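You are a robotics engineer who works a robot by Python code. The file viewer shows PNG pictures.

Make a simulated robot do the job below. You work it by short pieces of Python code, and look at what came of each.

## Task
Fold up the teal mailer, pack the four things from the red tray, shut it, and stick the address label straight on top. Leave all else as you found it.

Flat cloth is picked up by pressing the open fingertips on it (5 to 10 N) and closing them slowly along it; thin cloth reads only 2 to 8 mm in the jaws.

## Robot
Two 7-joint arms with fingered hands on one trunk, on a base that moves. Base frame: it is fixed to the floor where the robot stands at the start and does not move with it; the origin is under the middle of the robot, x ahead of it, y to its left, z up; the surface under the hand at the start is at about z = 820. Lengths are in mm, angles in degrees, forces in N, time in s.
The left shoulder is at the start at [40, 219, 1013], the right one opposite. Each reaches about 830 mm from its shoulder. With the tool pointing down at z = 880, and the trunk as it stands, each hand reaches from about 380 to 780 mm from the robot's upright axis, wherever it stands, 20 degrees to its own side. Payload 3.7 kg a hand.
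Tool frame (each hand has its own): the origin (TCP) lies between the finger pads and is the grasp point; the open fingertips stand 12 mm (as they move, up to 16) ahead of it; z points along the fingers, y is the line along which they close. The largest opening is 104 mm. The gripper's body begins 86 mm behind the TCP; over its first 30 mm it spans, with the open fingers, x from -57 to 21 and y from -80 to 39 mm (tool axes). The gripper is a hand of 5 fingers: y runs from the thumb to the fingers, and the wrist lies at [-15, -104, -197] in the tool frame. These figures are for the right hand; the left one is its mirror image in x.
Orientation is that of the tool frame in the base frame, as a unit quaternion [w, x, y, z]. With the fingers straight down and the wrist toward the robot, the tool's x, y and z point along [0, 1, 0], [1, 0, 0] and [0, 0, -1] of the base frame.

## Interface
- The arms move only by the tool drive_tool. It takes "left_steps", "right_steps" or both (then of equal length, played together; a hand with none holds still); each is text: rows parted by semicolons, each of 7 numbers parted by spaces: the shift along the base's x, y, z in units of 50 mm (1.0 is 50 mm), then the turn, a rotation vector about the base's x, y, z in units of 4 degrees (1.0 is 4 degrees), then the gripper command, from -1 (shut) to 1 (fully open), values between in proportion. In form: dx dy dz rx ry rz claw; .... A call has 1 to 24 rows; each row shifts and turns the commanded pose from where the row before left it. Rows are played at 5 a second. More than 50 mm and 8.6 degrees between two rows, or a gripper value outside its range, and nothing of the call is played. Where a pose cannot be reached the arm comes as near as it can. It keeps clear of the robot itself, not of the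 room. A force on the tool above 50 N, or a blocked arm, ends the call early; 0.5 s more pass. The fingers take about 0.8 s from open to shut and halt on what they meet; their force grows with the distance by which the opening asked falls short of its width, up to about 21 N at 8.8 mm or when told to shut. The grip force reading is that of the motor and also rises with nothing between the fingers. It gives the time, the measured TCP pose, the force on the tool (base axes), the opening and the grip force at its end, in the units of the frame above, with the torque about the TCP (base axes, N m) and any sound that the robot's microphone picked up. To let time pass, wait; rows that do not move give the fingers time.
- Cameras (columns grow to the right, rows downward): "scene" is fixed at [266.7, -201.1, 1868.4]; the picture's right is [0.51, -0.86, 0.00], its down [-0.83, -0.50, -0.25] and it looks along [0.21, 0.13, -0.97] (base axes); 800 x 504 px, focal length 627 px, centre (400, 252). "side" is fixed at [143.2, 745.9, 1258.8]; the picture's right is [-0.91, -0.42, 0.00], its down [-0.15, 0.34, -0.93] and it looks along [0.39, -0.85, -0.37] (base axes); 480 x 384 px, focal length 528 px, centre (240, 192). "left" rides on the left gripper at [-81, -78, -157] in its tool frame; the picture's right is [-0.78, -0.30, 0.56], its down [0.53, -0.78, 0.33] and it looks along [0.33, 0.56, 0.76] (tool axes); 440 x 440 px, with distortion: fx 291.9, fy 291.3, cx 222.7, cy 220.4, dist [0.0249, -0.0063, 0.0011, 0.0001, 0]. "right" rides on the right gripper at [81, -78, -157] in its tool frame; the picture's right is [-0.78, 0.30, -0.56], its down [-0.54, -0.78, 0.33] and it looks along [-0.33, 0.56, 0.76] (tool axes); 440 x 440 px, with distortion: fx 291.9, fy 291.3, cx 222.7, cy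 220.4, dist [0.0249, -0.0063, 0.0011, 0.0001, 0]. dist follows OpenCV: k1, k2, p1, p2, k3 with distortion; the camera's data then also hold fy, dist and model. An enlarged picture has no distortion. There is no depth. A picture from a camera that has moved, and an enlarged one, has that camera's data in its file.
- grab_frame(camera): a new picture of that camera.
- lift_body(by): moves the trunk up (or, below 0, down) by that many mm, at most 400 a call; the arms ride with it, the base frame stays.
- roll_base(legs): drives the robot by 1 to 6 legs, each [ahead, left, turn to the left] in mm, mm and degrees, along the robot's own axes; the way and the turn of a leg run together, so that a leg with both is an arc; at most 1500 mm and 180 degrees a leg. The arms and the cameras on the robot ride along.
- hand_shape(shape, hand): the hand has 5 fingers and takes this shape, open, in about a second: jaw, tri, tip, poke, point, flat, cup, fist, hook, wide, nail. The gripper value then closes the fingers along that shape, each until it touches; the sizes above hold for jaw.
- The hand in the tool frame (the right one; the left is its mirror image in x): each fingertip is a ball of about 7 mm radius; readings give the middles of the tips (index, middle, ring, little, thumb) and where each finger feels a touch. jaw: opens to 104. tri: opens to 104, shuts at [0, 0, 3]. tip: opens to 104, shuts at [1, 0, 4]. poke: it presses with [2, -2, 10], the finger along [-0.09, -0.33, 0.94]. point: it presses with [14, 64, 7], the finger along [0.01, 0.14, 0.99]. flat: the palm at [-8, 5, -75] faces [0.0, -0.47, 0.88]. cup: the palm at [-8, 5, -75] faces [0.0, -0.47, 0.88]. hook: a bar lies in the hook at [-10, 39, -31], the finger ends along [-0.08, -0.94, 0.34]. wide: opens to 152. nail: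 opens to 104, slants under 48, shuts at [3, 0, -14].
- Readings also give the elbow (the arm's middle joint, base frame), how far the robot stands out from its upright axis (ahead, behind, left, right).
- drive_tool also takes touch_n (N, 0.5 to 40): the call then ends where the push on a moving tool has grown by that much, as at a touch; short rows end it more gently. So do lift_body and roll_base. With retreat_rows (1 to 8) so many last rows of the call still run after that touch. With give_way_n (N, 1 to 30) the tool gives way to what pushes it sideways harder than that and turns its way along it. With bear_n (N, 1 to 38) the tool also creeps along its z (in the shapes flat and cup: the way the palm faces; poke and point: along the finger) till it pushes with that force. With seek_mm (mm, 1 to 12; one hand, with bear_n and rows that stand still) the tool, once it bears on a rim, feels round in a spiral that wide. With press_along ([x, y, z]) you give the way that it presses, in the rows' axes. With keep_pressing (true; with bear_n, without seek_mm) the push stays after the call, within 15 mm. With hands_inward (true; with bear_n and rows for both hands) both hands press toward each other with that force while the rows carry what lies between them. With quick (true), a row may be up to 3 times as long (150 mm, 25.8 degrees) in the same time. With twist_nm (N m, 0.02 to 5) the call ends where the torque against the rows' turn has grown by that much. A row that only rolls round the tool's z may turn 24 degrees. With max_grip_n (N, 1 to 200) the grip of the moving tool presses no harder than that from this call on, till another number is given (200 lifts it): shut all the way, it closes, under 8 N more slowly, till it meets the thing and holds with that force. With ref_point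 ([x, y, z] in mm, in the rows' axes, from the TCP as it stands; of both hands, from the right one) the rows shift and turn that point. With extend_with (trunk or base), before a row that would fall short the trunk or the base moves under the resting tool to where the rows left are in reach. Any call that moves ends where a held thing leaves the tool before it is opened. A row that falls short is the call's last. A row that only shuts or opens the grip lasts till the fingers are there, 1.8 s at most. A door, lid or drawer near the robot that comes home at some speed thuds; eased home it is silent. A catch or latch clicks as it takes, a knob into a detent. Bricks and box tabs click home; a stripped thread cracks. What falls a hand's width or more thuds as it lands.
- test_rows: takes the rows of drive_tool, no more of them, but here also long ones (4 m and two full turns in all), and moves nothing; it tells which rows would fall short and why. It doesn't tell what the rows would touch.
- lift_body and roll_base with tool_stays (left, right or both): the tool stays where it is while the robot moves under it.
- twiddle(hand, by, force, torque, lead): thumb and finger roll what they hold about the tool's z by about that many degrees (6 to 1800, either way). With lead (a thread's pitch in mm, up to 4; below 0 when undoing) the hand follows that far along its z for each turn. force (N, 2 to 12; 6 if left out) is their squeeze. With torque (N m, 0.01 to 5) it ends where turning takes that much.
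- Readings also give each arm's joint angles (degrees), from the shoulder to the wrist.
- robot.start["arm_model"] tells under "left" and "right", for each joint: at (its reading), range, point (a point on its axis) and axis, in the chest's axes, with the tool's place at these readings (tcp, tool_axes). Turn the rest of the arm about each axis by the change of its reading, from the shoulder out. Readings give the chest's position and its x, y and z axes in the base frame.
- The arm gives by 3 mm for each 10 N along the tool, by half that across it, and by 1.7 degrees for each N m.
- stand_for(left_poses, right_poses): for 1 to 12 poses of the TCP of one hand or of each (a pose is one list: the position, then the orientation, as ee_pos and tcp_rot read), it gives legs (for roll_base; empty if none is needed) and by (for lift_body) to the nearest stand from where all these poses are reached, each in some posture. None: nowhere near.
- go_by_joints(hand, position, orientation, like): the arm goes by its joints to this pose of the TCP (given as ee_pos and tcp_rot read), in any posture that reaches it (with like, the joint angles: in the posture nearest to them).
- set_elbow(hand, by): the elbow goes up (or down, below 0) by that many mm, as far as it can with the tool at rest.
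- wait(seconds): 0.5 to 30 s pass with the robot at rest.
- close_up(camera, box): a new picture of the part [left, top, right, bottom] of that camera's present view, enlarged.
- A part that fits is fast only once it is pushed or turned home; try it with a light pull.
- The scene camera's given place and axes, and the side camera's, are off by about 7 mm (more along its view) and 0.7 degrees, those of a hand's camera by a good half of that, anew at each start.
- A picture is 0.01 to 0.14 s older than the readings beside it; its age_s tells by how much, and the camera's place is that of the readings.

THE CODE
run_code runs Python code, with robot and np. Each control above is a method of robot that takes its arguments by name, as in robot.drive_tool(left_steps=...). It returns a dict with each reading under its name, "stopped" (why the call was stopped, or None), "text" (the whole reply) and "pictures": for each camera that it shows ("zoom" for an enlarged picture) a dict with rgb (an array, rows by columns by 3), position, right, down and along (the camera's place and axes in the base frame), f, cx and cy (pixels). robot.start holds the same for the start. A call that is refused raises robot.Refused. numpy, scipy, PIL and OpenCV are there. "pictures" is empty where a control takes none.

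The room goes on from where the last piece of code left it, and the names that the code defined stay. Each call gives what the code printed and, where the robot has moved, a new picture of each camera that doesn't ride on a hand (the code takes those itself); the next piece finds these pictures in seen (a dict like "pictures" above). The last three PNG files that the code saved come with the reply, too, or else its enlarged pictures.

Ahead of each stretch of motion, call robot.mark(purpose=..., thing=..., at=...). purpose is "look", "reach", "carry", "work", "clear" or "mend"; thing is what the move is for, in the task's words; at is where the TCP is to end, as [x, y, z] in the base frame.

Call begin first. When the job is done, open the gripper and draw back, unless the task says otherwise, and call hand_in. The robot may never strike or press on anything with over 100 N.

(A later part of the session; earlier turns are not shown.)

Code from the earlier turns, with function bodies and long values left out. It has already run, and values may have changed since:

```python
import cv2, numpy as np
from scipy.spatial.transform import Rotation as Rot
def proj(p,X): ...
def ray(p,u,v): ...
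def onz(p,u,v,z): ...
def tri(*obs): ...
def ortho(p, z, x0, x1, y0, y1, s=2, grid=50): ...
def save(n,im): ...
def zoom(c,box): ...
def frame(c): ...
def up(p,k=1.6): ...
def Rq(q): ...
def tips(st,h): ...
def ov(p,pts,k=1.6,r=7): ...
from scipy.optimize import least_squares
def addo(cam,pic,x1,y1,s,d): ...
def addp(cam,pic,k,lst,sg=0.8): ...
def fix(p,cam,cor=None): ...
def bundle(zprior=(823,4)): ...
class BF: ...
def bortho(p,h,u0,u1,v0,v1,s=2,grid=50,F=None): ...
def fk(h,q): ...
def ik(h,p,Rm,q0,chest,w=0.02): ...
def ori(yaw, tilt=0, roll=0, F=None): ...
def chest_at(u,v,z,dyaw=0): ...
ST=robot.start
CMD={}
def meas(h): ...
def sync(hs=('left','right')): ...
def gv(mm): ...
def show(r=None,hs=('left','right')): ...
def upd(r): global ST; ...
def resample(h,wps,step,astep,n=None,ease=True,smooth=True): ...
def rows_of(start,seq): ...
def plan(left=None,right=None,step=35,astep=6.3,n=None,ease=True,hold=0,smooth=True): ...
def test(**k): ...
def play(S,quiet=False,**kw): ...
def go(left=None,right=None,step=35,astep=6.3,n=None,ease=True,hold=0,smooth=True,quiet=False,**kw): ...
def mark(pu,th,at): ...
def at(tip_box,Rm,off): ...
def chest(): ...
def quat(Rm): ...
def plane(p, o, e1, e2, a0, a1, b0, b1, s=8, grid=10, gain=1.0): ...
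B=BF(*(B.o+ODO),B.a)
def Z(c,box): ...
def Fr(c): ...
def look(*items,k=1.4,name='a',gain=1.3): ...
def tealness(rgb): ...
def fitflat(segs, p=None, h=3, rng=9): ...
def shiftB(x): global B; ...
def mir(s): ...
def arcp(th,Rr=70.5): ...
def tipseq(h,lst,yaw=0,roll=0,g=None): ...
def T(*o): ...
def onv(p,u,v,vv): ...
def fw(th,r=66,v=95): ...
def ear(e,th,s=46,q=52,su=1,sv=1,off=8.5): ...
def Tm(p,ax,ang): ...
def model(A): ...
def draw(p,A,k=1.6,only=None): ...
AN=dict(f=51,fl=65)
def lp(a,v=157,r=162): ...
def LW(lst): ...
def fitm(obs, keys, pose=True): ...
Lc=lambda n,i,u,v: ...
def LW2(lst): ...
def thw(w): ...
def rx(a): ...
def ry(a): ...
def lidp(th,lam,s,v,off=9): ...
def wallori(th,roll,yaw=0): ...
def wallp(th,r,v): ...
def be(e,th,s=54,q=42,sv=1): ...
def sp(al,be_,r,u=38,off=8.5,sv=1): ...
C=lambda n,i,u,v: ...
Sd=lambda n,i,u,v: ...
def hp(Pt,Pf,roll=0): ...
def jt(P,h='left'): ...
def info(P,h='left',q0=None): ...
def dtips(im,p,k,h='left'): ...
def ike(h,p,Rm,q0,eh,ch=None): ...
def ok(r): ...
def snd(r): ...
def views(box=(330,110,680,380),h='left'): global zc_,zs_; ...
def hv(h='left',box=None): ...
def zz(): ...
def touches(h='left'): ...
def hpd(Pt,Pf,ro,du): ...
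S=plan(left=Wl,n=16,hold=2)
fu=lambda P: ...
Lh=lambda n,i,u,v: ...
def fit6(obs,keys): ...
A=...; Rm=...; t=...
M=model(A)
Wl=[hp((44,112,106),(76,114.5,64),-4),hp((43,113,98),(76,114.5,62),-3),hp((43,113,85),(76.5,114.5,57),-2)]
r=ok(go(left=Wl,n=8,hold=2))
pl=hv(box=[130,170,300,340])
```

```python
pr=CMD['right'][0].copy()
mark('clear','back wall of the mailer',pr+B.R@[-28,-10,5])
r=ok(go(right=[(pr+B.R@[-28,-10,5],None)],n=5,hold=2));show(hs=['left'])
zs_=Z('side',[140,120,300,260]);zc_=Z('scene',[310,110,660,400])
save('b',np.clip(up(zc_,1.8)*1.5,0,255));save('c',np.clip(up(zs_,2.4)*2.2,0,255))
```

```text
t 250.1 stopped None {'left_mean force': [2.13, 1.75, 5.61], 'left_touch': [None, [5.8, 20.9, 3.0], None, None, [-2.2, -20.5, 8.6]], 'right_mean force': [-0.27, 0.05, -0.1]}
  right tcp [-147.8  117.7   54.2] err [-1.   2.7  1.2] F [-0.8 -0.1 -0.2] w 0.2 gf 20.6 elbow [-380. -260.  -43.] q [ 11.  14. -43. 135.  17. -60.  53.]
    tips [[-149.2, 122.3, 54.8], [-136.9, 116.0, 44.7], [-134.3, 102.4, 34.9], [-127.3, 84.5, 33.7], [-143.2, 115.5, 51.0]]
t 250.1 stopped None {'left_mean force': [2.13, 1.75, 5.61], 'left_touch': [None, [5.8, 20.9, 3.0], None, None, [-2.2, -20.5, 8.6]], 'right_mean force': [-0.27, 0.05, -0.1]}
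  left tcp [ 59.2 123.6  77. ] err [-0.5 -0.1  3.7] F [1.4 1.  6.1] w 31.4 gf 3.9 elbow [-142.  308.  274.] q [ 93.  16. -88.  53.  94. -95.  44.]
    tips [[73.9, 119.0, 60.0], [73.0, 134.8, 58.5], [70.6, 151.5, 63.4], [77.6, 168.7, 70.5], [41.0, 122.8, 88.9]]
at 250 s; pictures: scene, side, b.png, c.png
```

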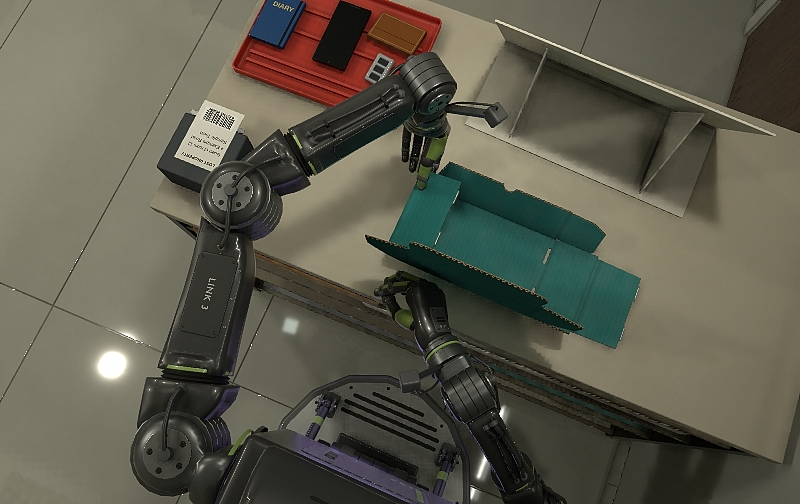

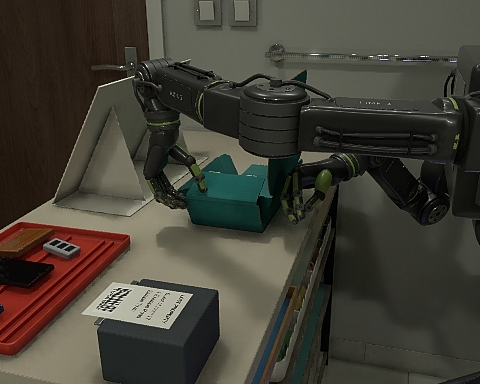

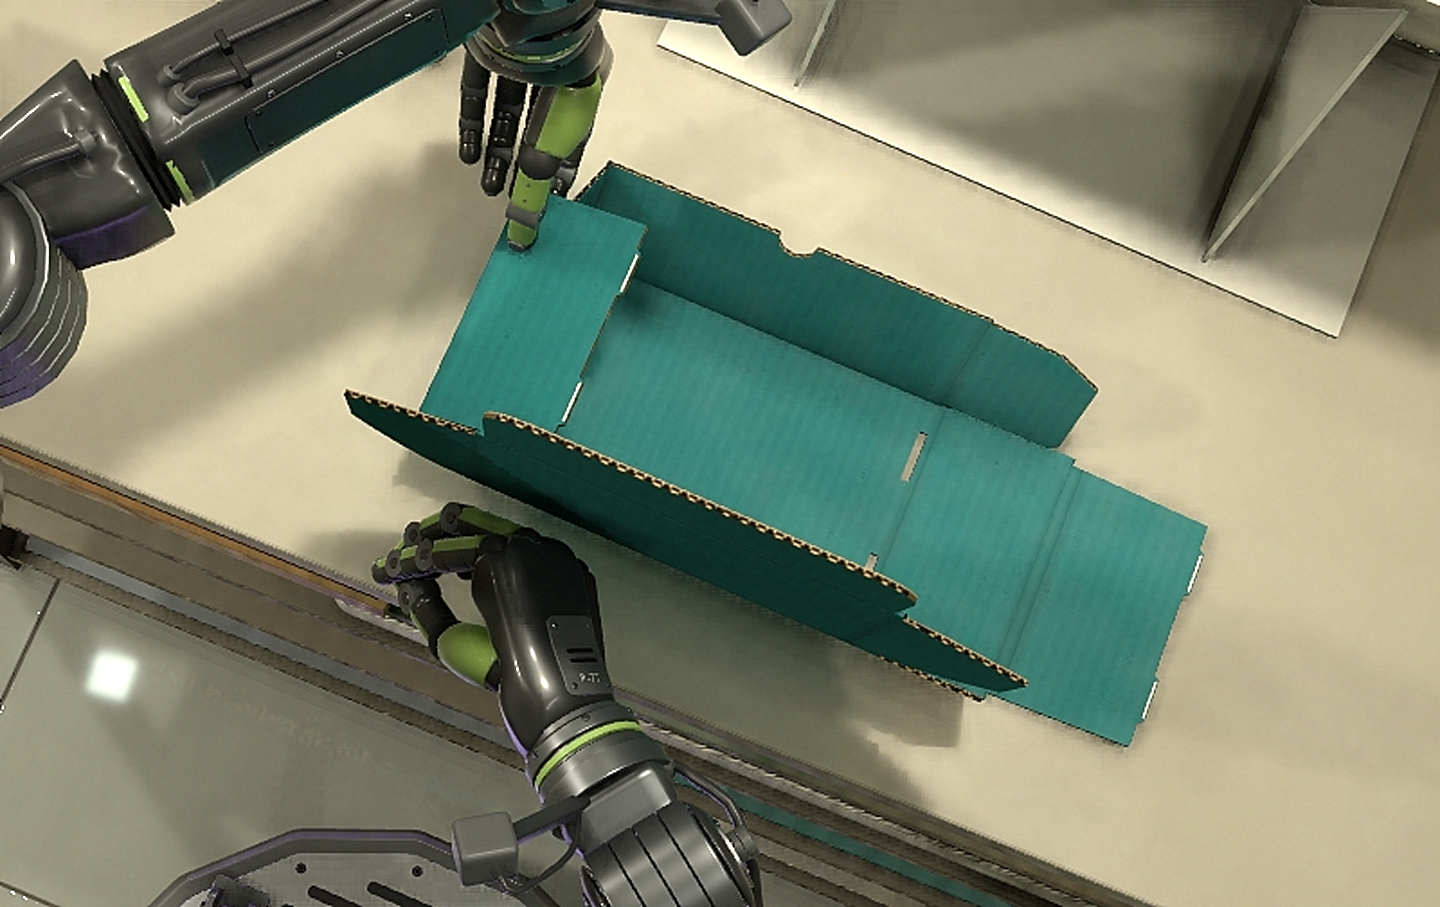

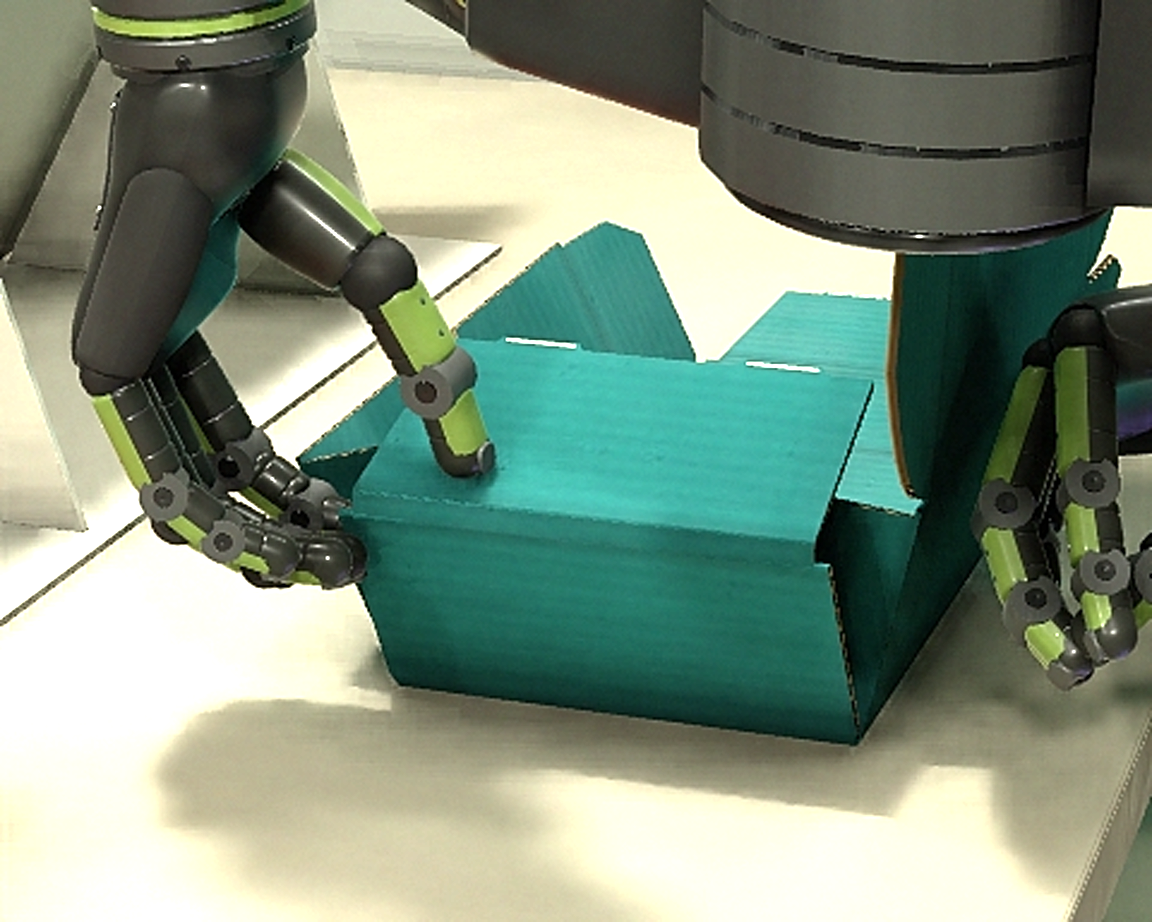

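```python
AN.update(dict(f=67,b=73,ol=63))
views((330,110,680,380)); pl=hv('left'); show()
```

```text
t 250.1 stopped None {'left_mean force': [2.13, 1.75, 5.61], 'left_touch': [None, [5.8, 20.9, 3.0], None, None, [-2.2, -20.5, 8.6]], 'right_mean force': [-0.27, 0.05, -0.1]}
  left tcp [ 59.2 123.6  77. ] err [-0.5 -0.1  3.7] F [1.4 1.  6.1] w 31.4 gf 3.9 elbow [-142.  308.  274.] q [ 93.  16. -88.  53.  94. -95.  44.]
    tips [[73.9, 119.0, 60.0], [73.0, 134.8, 58.5], [70.6, 151.5, 63.4], [77.6, 168.7, 70.5], [41.0, 122.8, 88.9]]
  right tcp [-147.8  117.7   54.2] err [-1.   2.7  1.2] F [-0.8 -0.1 -0.2] w 0.2 gf 20.6 elbow [-380. -260.  -43.] q [ 11.  14. -43. 135.  17. -60.  53.]
    tips [[-149.2, 122.3, 54.8], [-136.9, 116.0, 44.7], [-134.3, 102.4, 34.9], [-127.3, 84.5, 33.7], [-143.2, 115.5, 51.0]]
at 250 s; pictures: b.png, c.png, a.png
```

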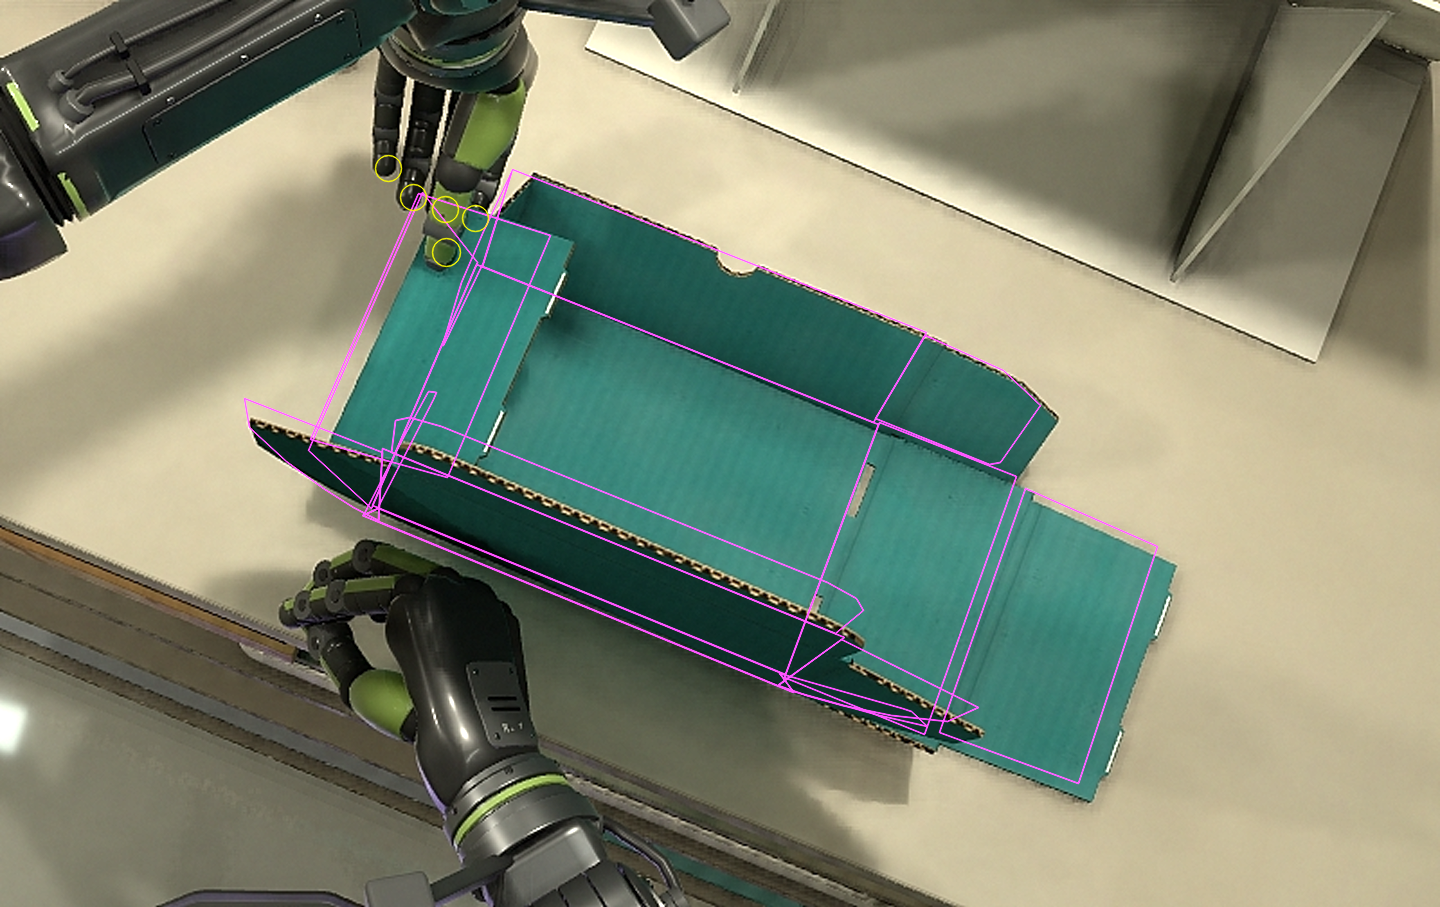

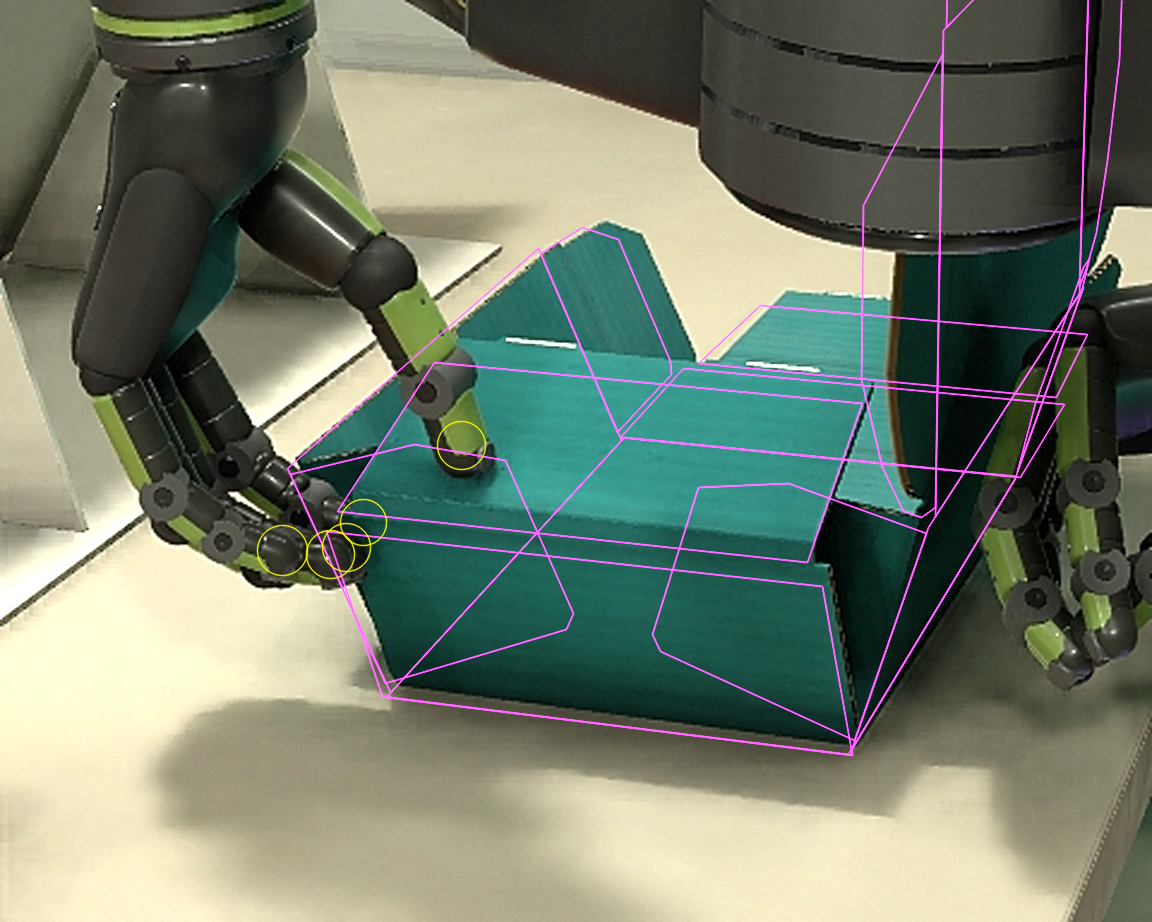

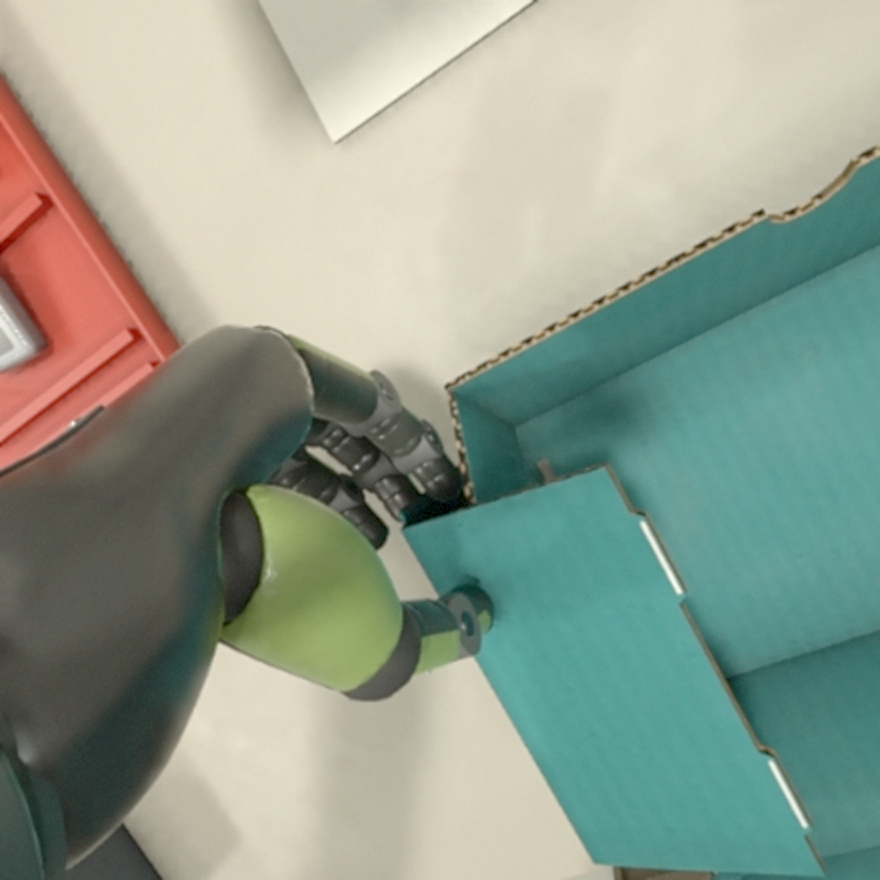

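```python
fitm([Sd('ol',0,398,684),Sd('ol',3,856,743),Sd('ol',2,830,565),Sd('f',1,299,459),Sd('b',1,921,514),C('ir',2,1092,801),C('ir',1,1175,566),C('f',1,534,174),C('il',1,573,240),C('fr',3,1057,417)],['f','b','ol','il','or','fr'])
print(B.o,B.a);show()
views((330,110,680,380))
q=None
for P in [hp((39,133,89),(71.5,137,59),0),hp((39,118,91),(105,125,50),-8),hp((38,95,93),(104,118,48),-12),hp((38,93,89),(76,115.5,48),-12),hp((38,107,91),(74.5,113,50),-14),hp((38,107,91),(74.5,113,50),14)]:
    q=info(P,'left',q)
```

```text
shift [-2.4 -8.9 -1.1] {'f': 65.4, 'b': 76.1, 'ol': 65.8, 'il': 69.8, 'or': 2.1, 'fr': -2.4} res [-0.9, -0.6, 1.0, 0.2, 0.1, 0.1, -0.8, -0.4, 0.1, -0.2, -0.5, 0.4, 0.3, -0.4, -0.5, 0.4, 0.0, -0.0, 0.5, 0.1]
[ 565.1 -198.2  818.3] 6.446090807741951
t 250.1 stopped None {'left_mean force': [2.13, 1.75, 5.61], 'left_touch': [None, [5.8, 20.9, 3.0], None, None, [-2.2, -20.5, 8.6]], 'right_mean force': [-0.27, 0.05, -0.1]}
  left tcp [ 58.9 133.7  77. ] err [-0.5 -0.1  3.7] F [1.4 1.  6.1] w 31.4 gf 3.9 elbow [-145.  315.  274.] q [ 93.  16. -88.  53.  94. -95.  44.]
    tips [[73.7, 129.4, 60.0], [72.5, 145.2, 58.5], [69.8, 161.8, 63.4], [76.4, 179.2, 70.5], [40.7, 132.5, 88.9]]
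  right tcp [-147.9  123.7   54.2] err [-1.1  2.7  1.2] F [-0.8 -0.1 -0.2] w 0.2 gf 20.6 elbow [-373. -258.  -43.] q [ 11.  14. -43. 135.  17. -60.  53.]
    tips [[-149.4, 128.3, 54.8], [-137.0, 122.2, 44.7], [-134.1, 108.6, 34.9], [-126.8, 90.9, 33.7], [-143.3, 121.6, 51.0]]
w 30 [[72, 131, 59], [69, 148, 58], [71, 165, 61], [78, 181, 72], [39, 133, 89], [111, 157, 292], [115, 61, 245]] q [93, 14, -89, 49, 94, -97, 42] e 0.0 elb [-142.  305.  276.]
w 64 [[106, 119, 50], [103, 136, 48], [102, 153, 49], [106, 170, 60], [39, 118, 91], [82, 165, 292], [101, 66, 256]] q [92, 21, -87, 63, 90, -86, 52] e 0.0 elb [-152.  342.  271.]
w 69 [[106, 112, 49], [99, 127, 45], [94, 144, 45], [93, 163, 55], [38, 95, 93], [68, 165, 289], [113, 72, 258]] q [91, 23, -86, 68, 89, -84, 70] e 0.0 elb [-156.  354.  267.]
w 46 [[79, 111, 49], [69, 123, 46], [61, 139, 45], [58, 158, 54], [38, 93, 89], [75, 181, 280], [133, 96, 249]] q [89, 24, -85, 67, 95, -87, 80] e 0.0 elb [-157.  358.  259.]
w 41 [[76, 107, 51], [70, 123, 48], [68, 140, 47], [72, 159, 55], [38, 107, 91], [117, 184, 275], [139, 83, 246]] q [89, 16, -83, 48, 99, -94, 51] e 0.0 elb [-144.  317.  256.]
w 41 [[74, 107, 49], [74, 124, 51], [78, 140, 56], [89, 153, 69], [38, 107, 91], [138, 89, 280], [123, 2, 219]] q [92, -9, -93, 14, 90, -106, 21] e 0.1 elb [-142.  179.  273.]
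at 250 s; pictures: b.png, c.png
```

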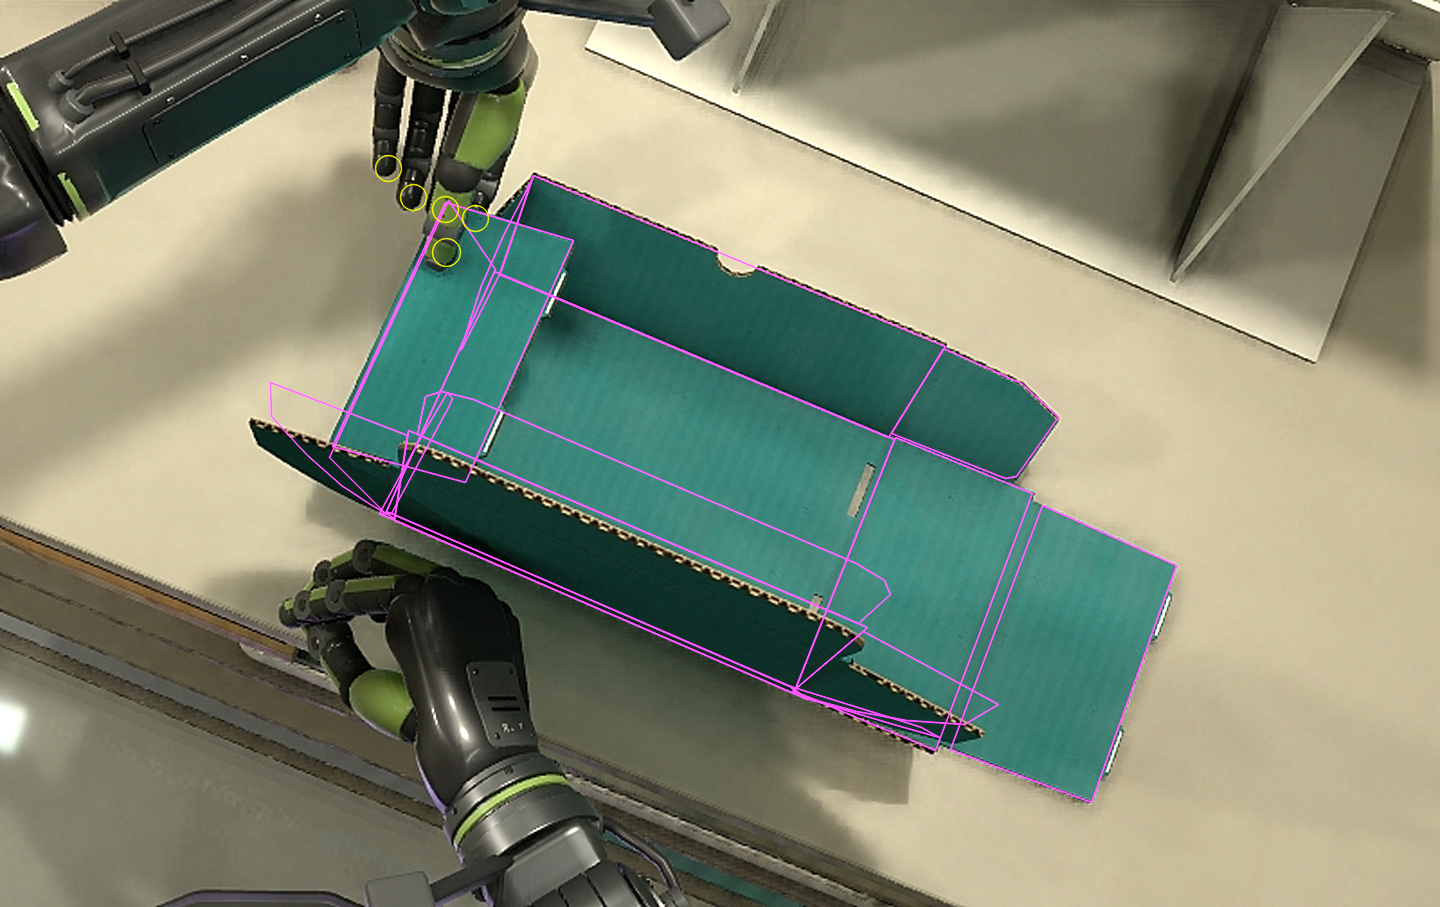

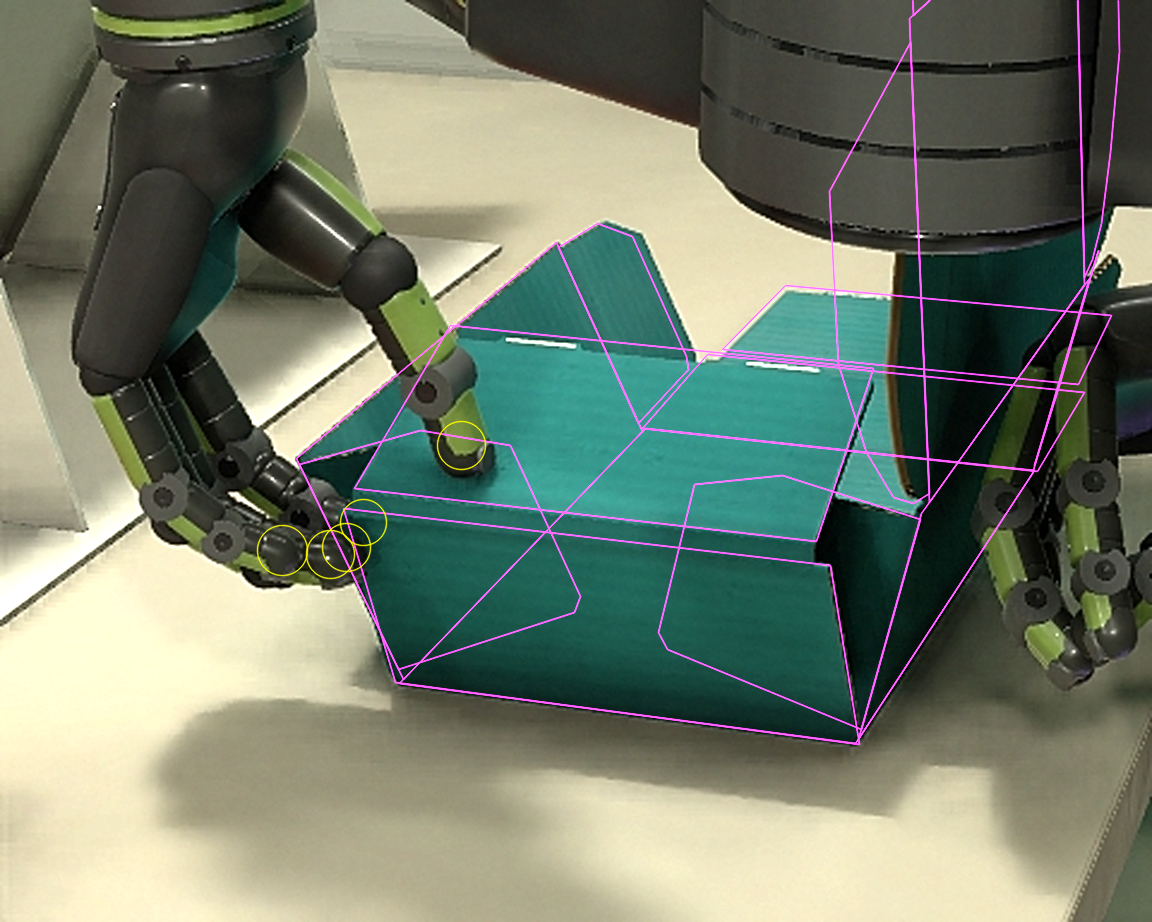

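```python
robot.mark(purpose='work',thing='teal mailer: hold front and back walls upright',at=hp((40,131,83),(82,115,44),0)[0].tolist())
pR,RR=CMD['right'];pl_=B.l(pR)
Lw=[hp((40.5,132.5,85),(90,137,50),0),hp((40.5,132,85),(107,129,45),0),hp((40.5,132,85),(106,116,43),0),hp((40,131,84),(92,114,43),0),hp((40,130,83),(82,114.5,43),0)]
Rw=[(B.w([u,v,53]),RR,0) for u,v in((-145,122),(-140,123),(-134,124),(-124,124),(-115,124))]
q=None
for P in Lw: q=info(P,'left',q)
r=ok(go(left=Lw,right=Rw,n=16,hold=1));snd(r);touches()
AN.update(f=88,b=89,lid=10)
views((330,110,680,380)); pl=hv('left')
```

```text
w 47 [[90, 131, 50], [88, 148, 49], [90, 165, 52], [96, 181, 65], [41, 133, 85], [94, 152, 291], [101, 57, 243]] q [93, 17, -89, 57, 90, -91, 44] e 0.0 elb [-146.  322.  277.]
w 64 [[106, 123, 45], [107, 140, 44], [111, 156, 47], [118, 172, 60], [41, 132, 85], [88, 145, 290], [86, 49, 242]] q [93, 17, -90, 59, 88, -88, 38] e 0.0 elb [-146.  322.  277.]
w 65 [[104, 110, 43], [108, 127, 42], [115, 142, 45], [125, 156, 58], [41, 132, 85], [94, 134, 289], [72, 41, 241]] q [93, 15, -89, 56, 89, -88, 27] e 0.0 elb [-142.  308.  275.]
w 54 [[90, 108, 43], [95, 125, 42], [103, 139, 45], [116, 152, 57], [40, 131, 84], [106, 125, 286], [73, 35, 238]] q [92, 11, -89, 49, 91, -92, 19] e 0.0 elb [-139.  288.  274.]
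w 46 [[80, 109, 43], [85, 125, 42], [94, 139, 45], [108, 151, 56], [40, 130, 83], [118, 117, 281], [78, 29, 234]] q [92, 6, -90, 41, 92, -96, 14] e 0.0 elb [-136.  263.  272.]
t 254.0 stopped None {'left_touch': [[-13.2, 35.4, -19.9], [7.5, 29.0, 11.7], None, None, [-1.6, -23.6, 6.0]], 'right_touch': [None, None, [-35.1, 36.1, -35.1], None, None]}
  left tcp [ 60.8 120.6  66.8] err [-2.1 -1.   1.6] F [3.8 2.2 4.4] w 42.6 gf 2.3 elbow [-139.  264.  275.] q [ 92.   6. -88.  41.  91. -98.  13.]
    tips [[75.7, 109.7, 45.3], [82.8, 123.5, 43.6], [87.1, 139.4, 49.5], [102.1, 150.9, 58.5], [39.4, 129.1, 83.2]]
  right tcp [-116.7  124.2   53.3] err [-1.7  0.2  0.3] F [-5.1 -0.   1. ] w 0.2 gf 20.2 elbow [-349. -255.  -36.] q [ 15.  13. -41. 130.  21. -58.  52.]
    tips [[-118.3, 128.8, 53.9], [-105.8, 122.7, 43.9], [-104.6, 107.7, 35.6], [-95.5, 91.4, 32.9], [-112.1, 122.1, 50.1]]
sound: []
touch 0 [93.3 94.4 57.9]
touch 1 [ 76.1 122.7  38.6]
touch 4 [ 40.1 126.6  78.2]
at 254 s; pictures: scene, side, b.png, c.png, a.png
```

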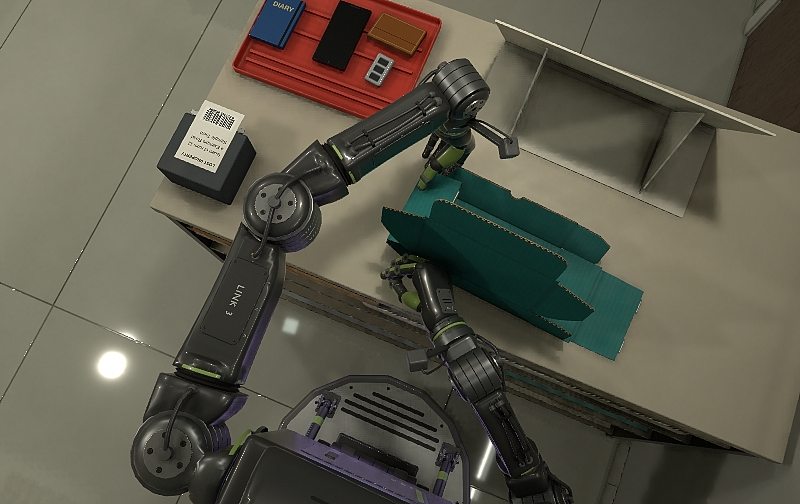

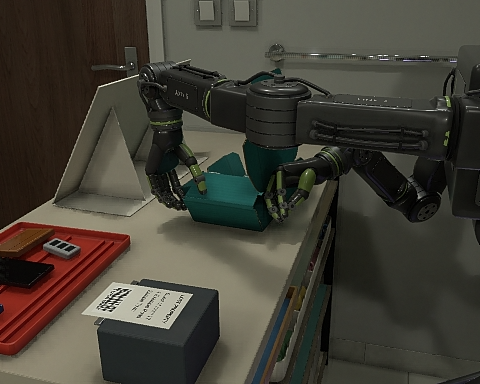

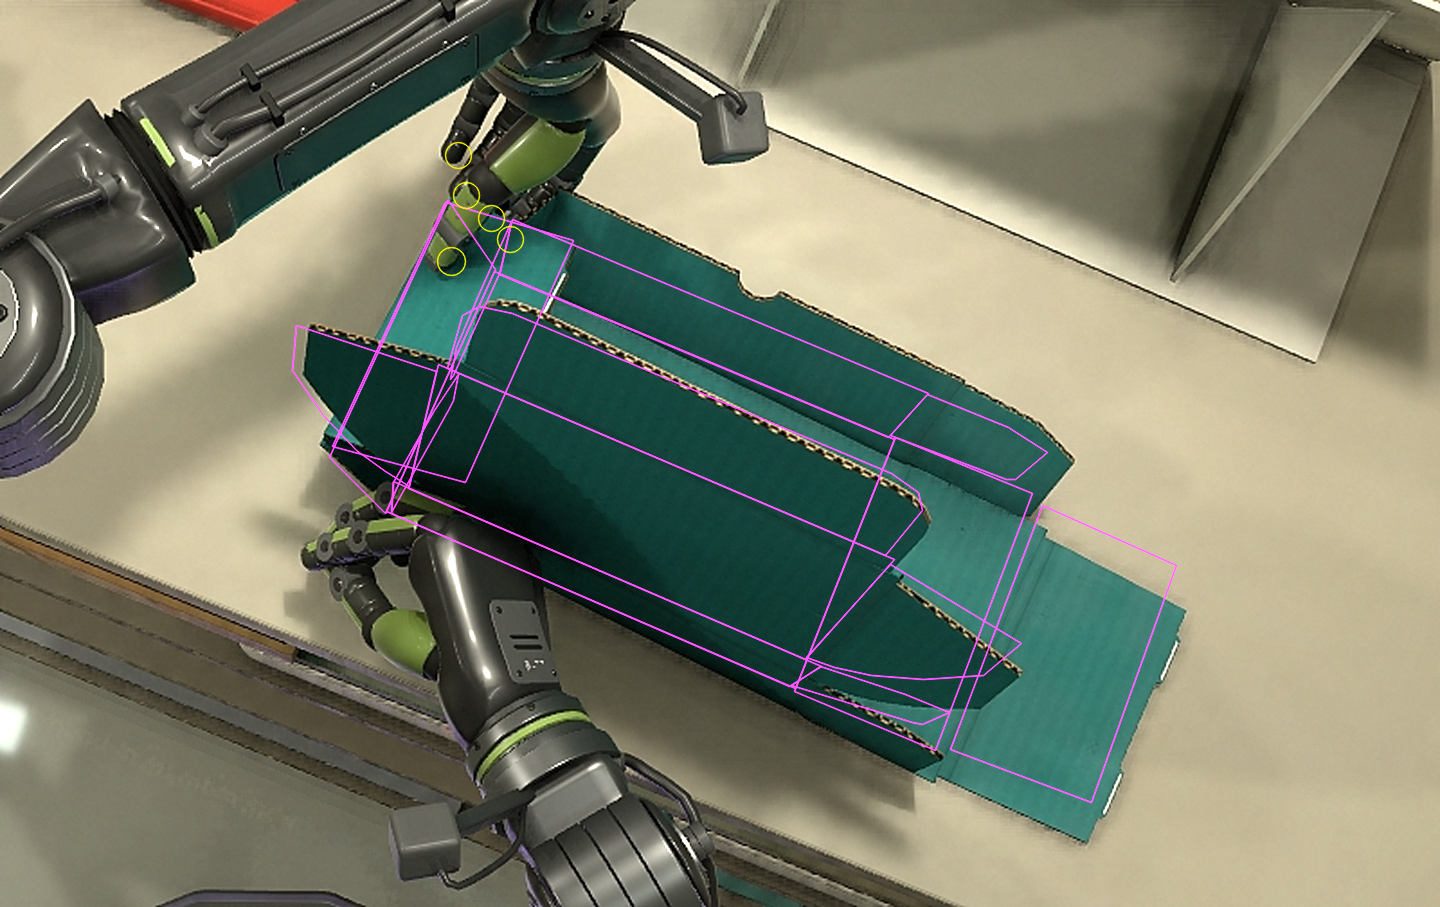

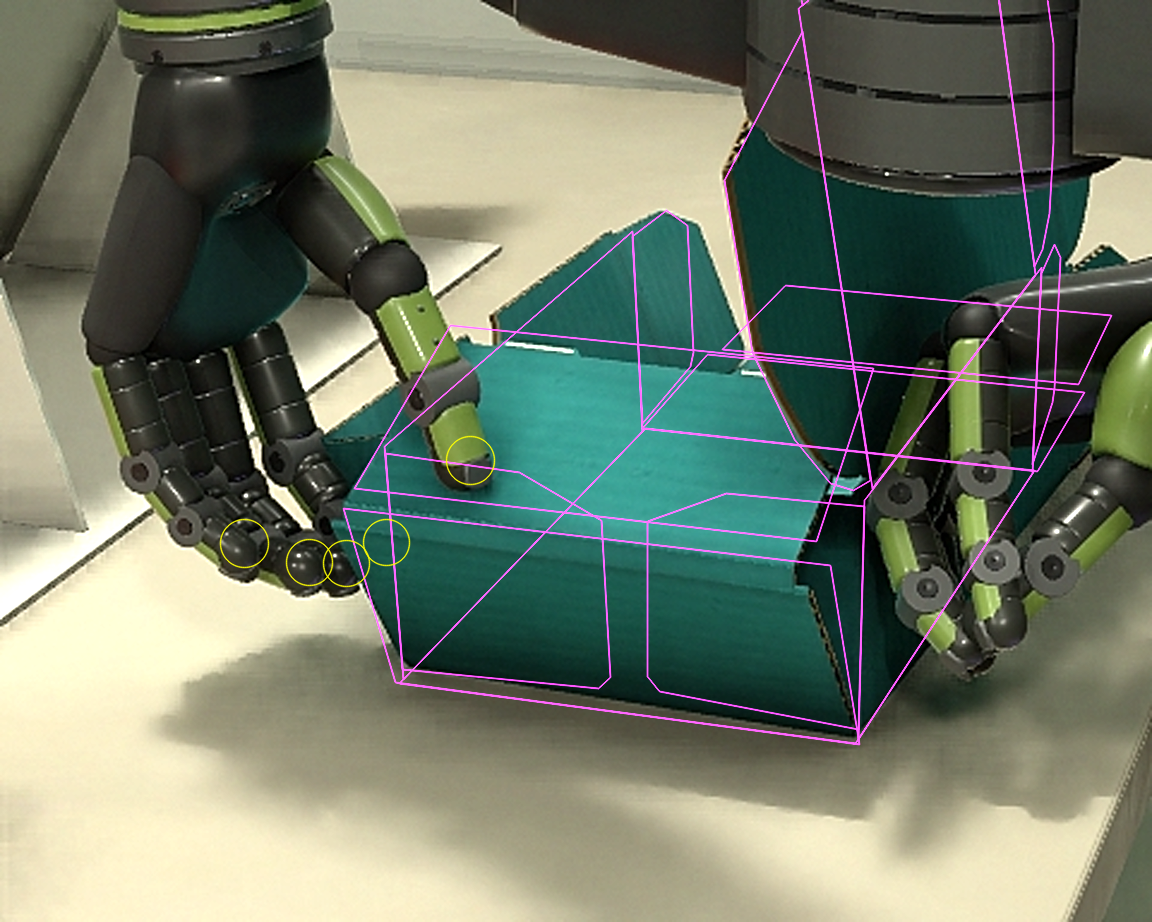

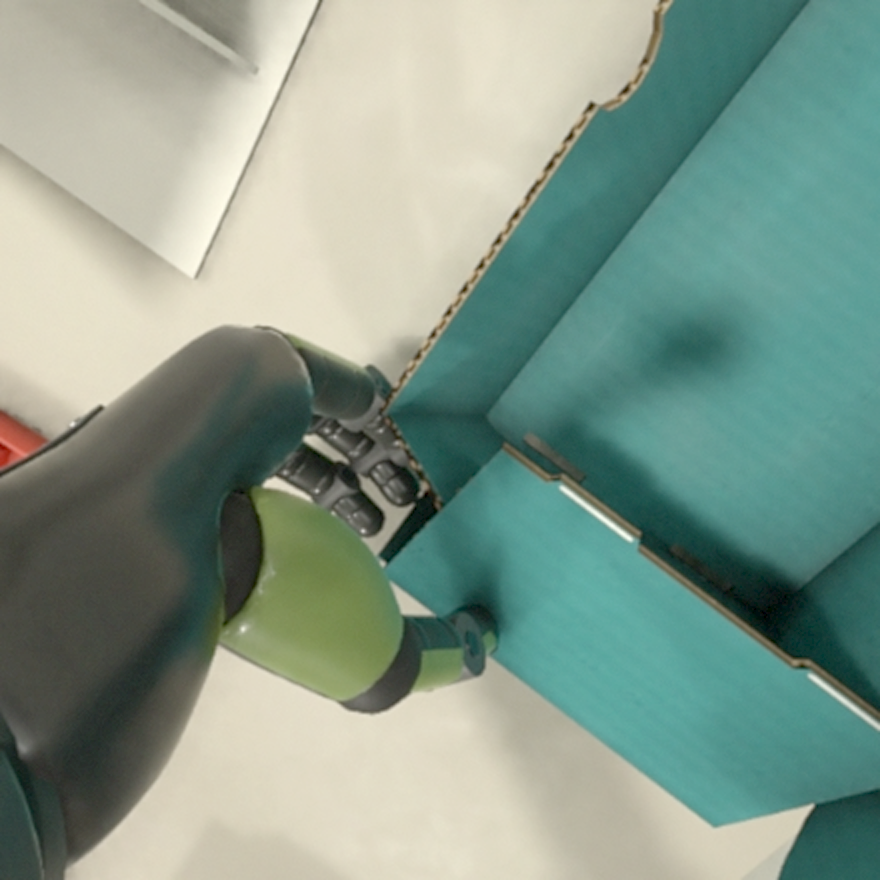

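```python
fitm([Sd('ol',0,396,676),Sd('ol',3,858,738),Sd('ol',2,808,590),C('ir',2,1089,842),C('ir',1,1186,611),C('f',1,567,191),C('f',2,965,381),C('il',1,574,243),C('fr',3,1073,459),C('ol',2,320,445),C('or',1,1035,520)],['f','ol','il','or','fr'])
print(B.o,B.a);show();touches()
views((330,110,680,380))
pl=Z('left',[150,150,290,290]);save('a',dtips(np.clip(255*(up(pl,2)/255.)**.5*1.3,0,255).astype(np.uint8),pl,2,'left'))
```

```text
shift [-4.2 -8.8 -3.3] {'f': 68.1, 'ol': 56.3, 'il': 79.0, 'or': 2.5, 'fr': -1.7} res [2.8, -3.7, -0.7, -0.6, -0.3, 0.5, -0.9, -0.1, 0.1, -1.0, -3.9, -1.9, -1.0, 0.0, -0.2, 0.1, 0.2, 0.1, 0.8, 0.5, 5.5, 4.5]
[ 561.9 -207.4  818.3] 3.130162826251687
t 254.0 stopped None {'left_touch': [[-13.2, 35.4, -19.9], [7.5, 29.0, 11.7], None, None, [-1.6, -23.6, 6.0]], 'right_touch': [None, None, [-35.1, 36.1, -35.1], None, None]}
  left tcp [ 57.4 132.9  66.8] err [-2.  -1.1  1.6] F [3.6 2.4 4.4] w 42.6 gf 2.3 elbow [-150.  264.  275.] q [ 92.   6. -88.  41.  91. -98.  13.]
    tips [[72.9, 122.9, 45.3], [79.2, 137.1, 43.6], [82.7, 153.2, 49.5], [96.9, 165.6, 58.5], [35.6, 140.2, 83.2]]
  right tcp [-120.   126.3   53.3] err [-1.7  0.1  0.3] F [-5.1 -0.3  1. ] w 0.2 gf 20.2 elbow [-330. -265.  -36.] q [ 15.  13. -41. 130.  21. -58.  52.]
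    tips [[-121.8, 130.7, 53.9], [-109.0, 125.3, 43.9], [-106.9, 110.5, 35.6], [-97.0, 94.7, 32.9], [-115.2, 124.4, 50.1]]
touch 0 [ 91.4 108.6  57.9]
touch 1 [ 72.6 135.9  38.6]
touch 4 [ 36.4 137.7  78.2]
at 254 s; pictures: b.png, c.png, a.png
```

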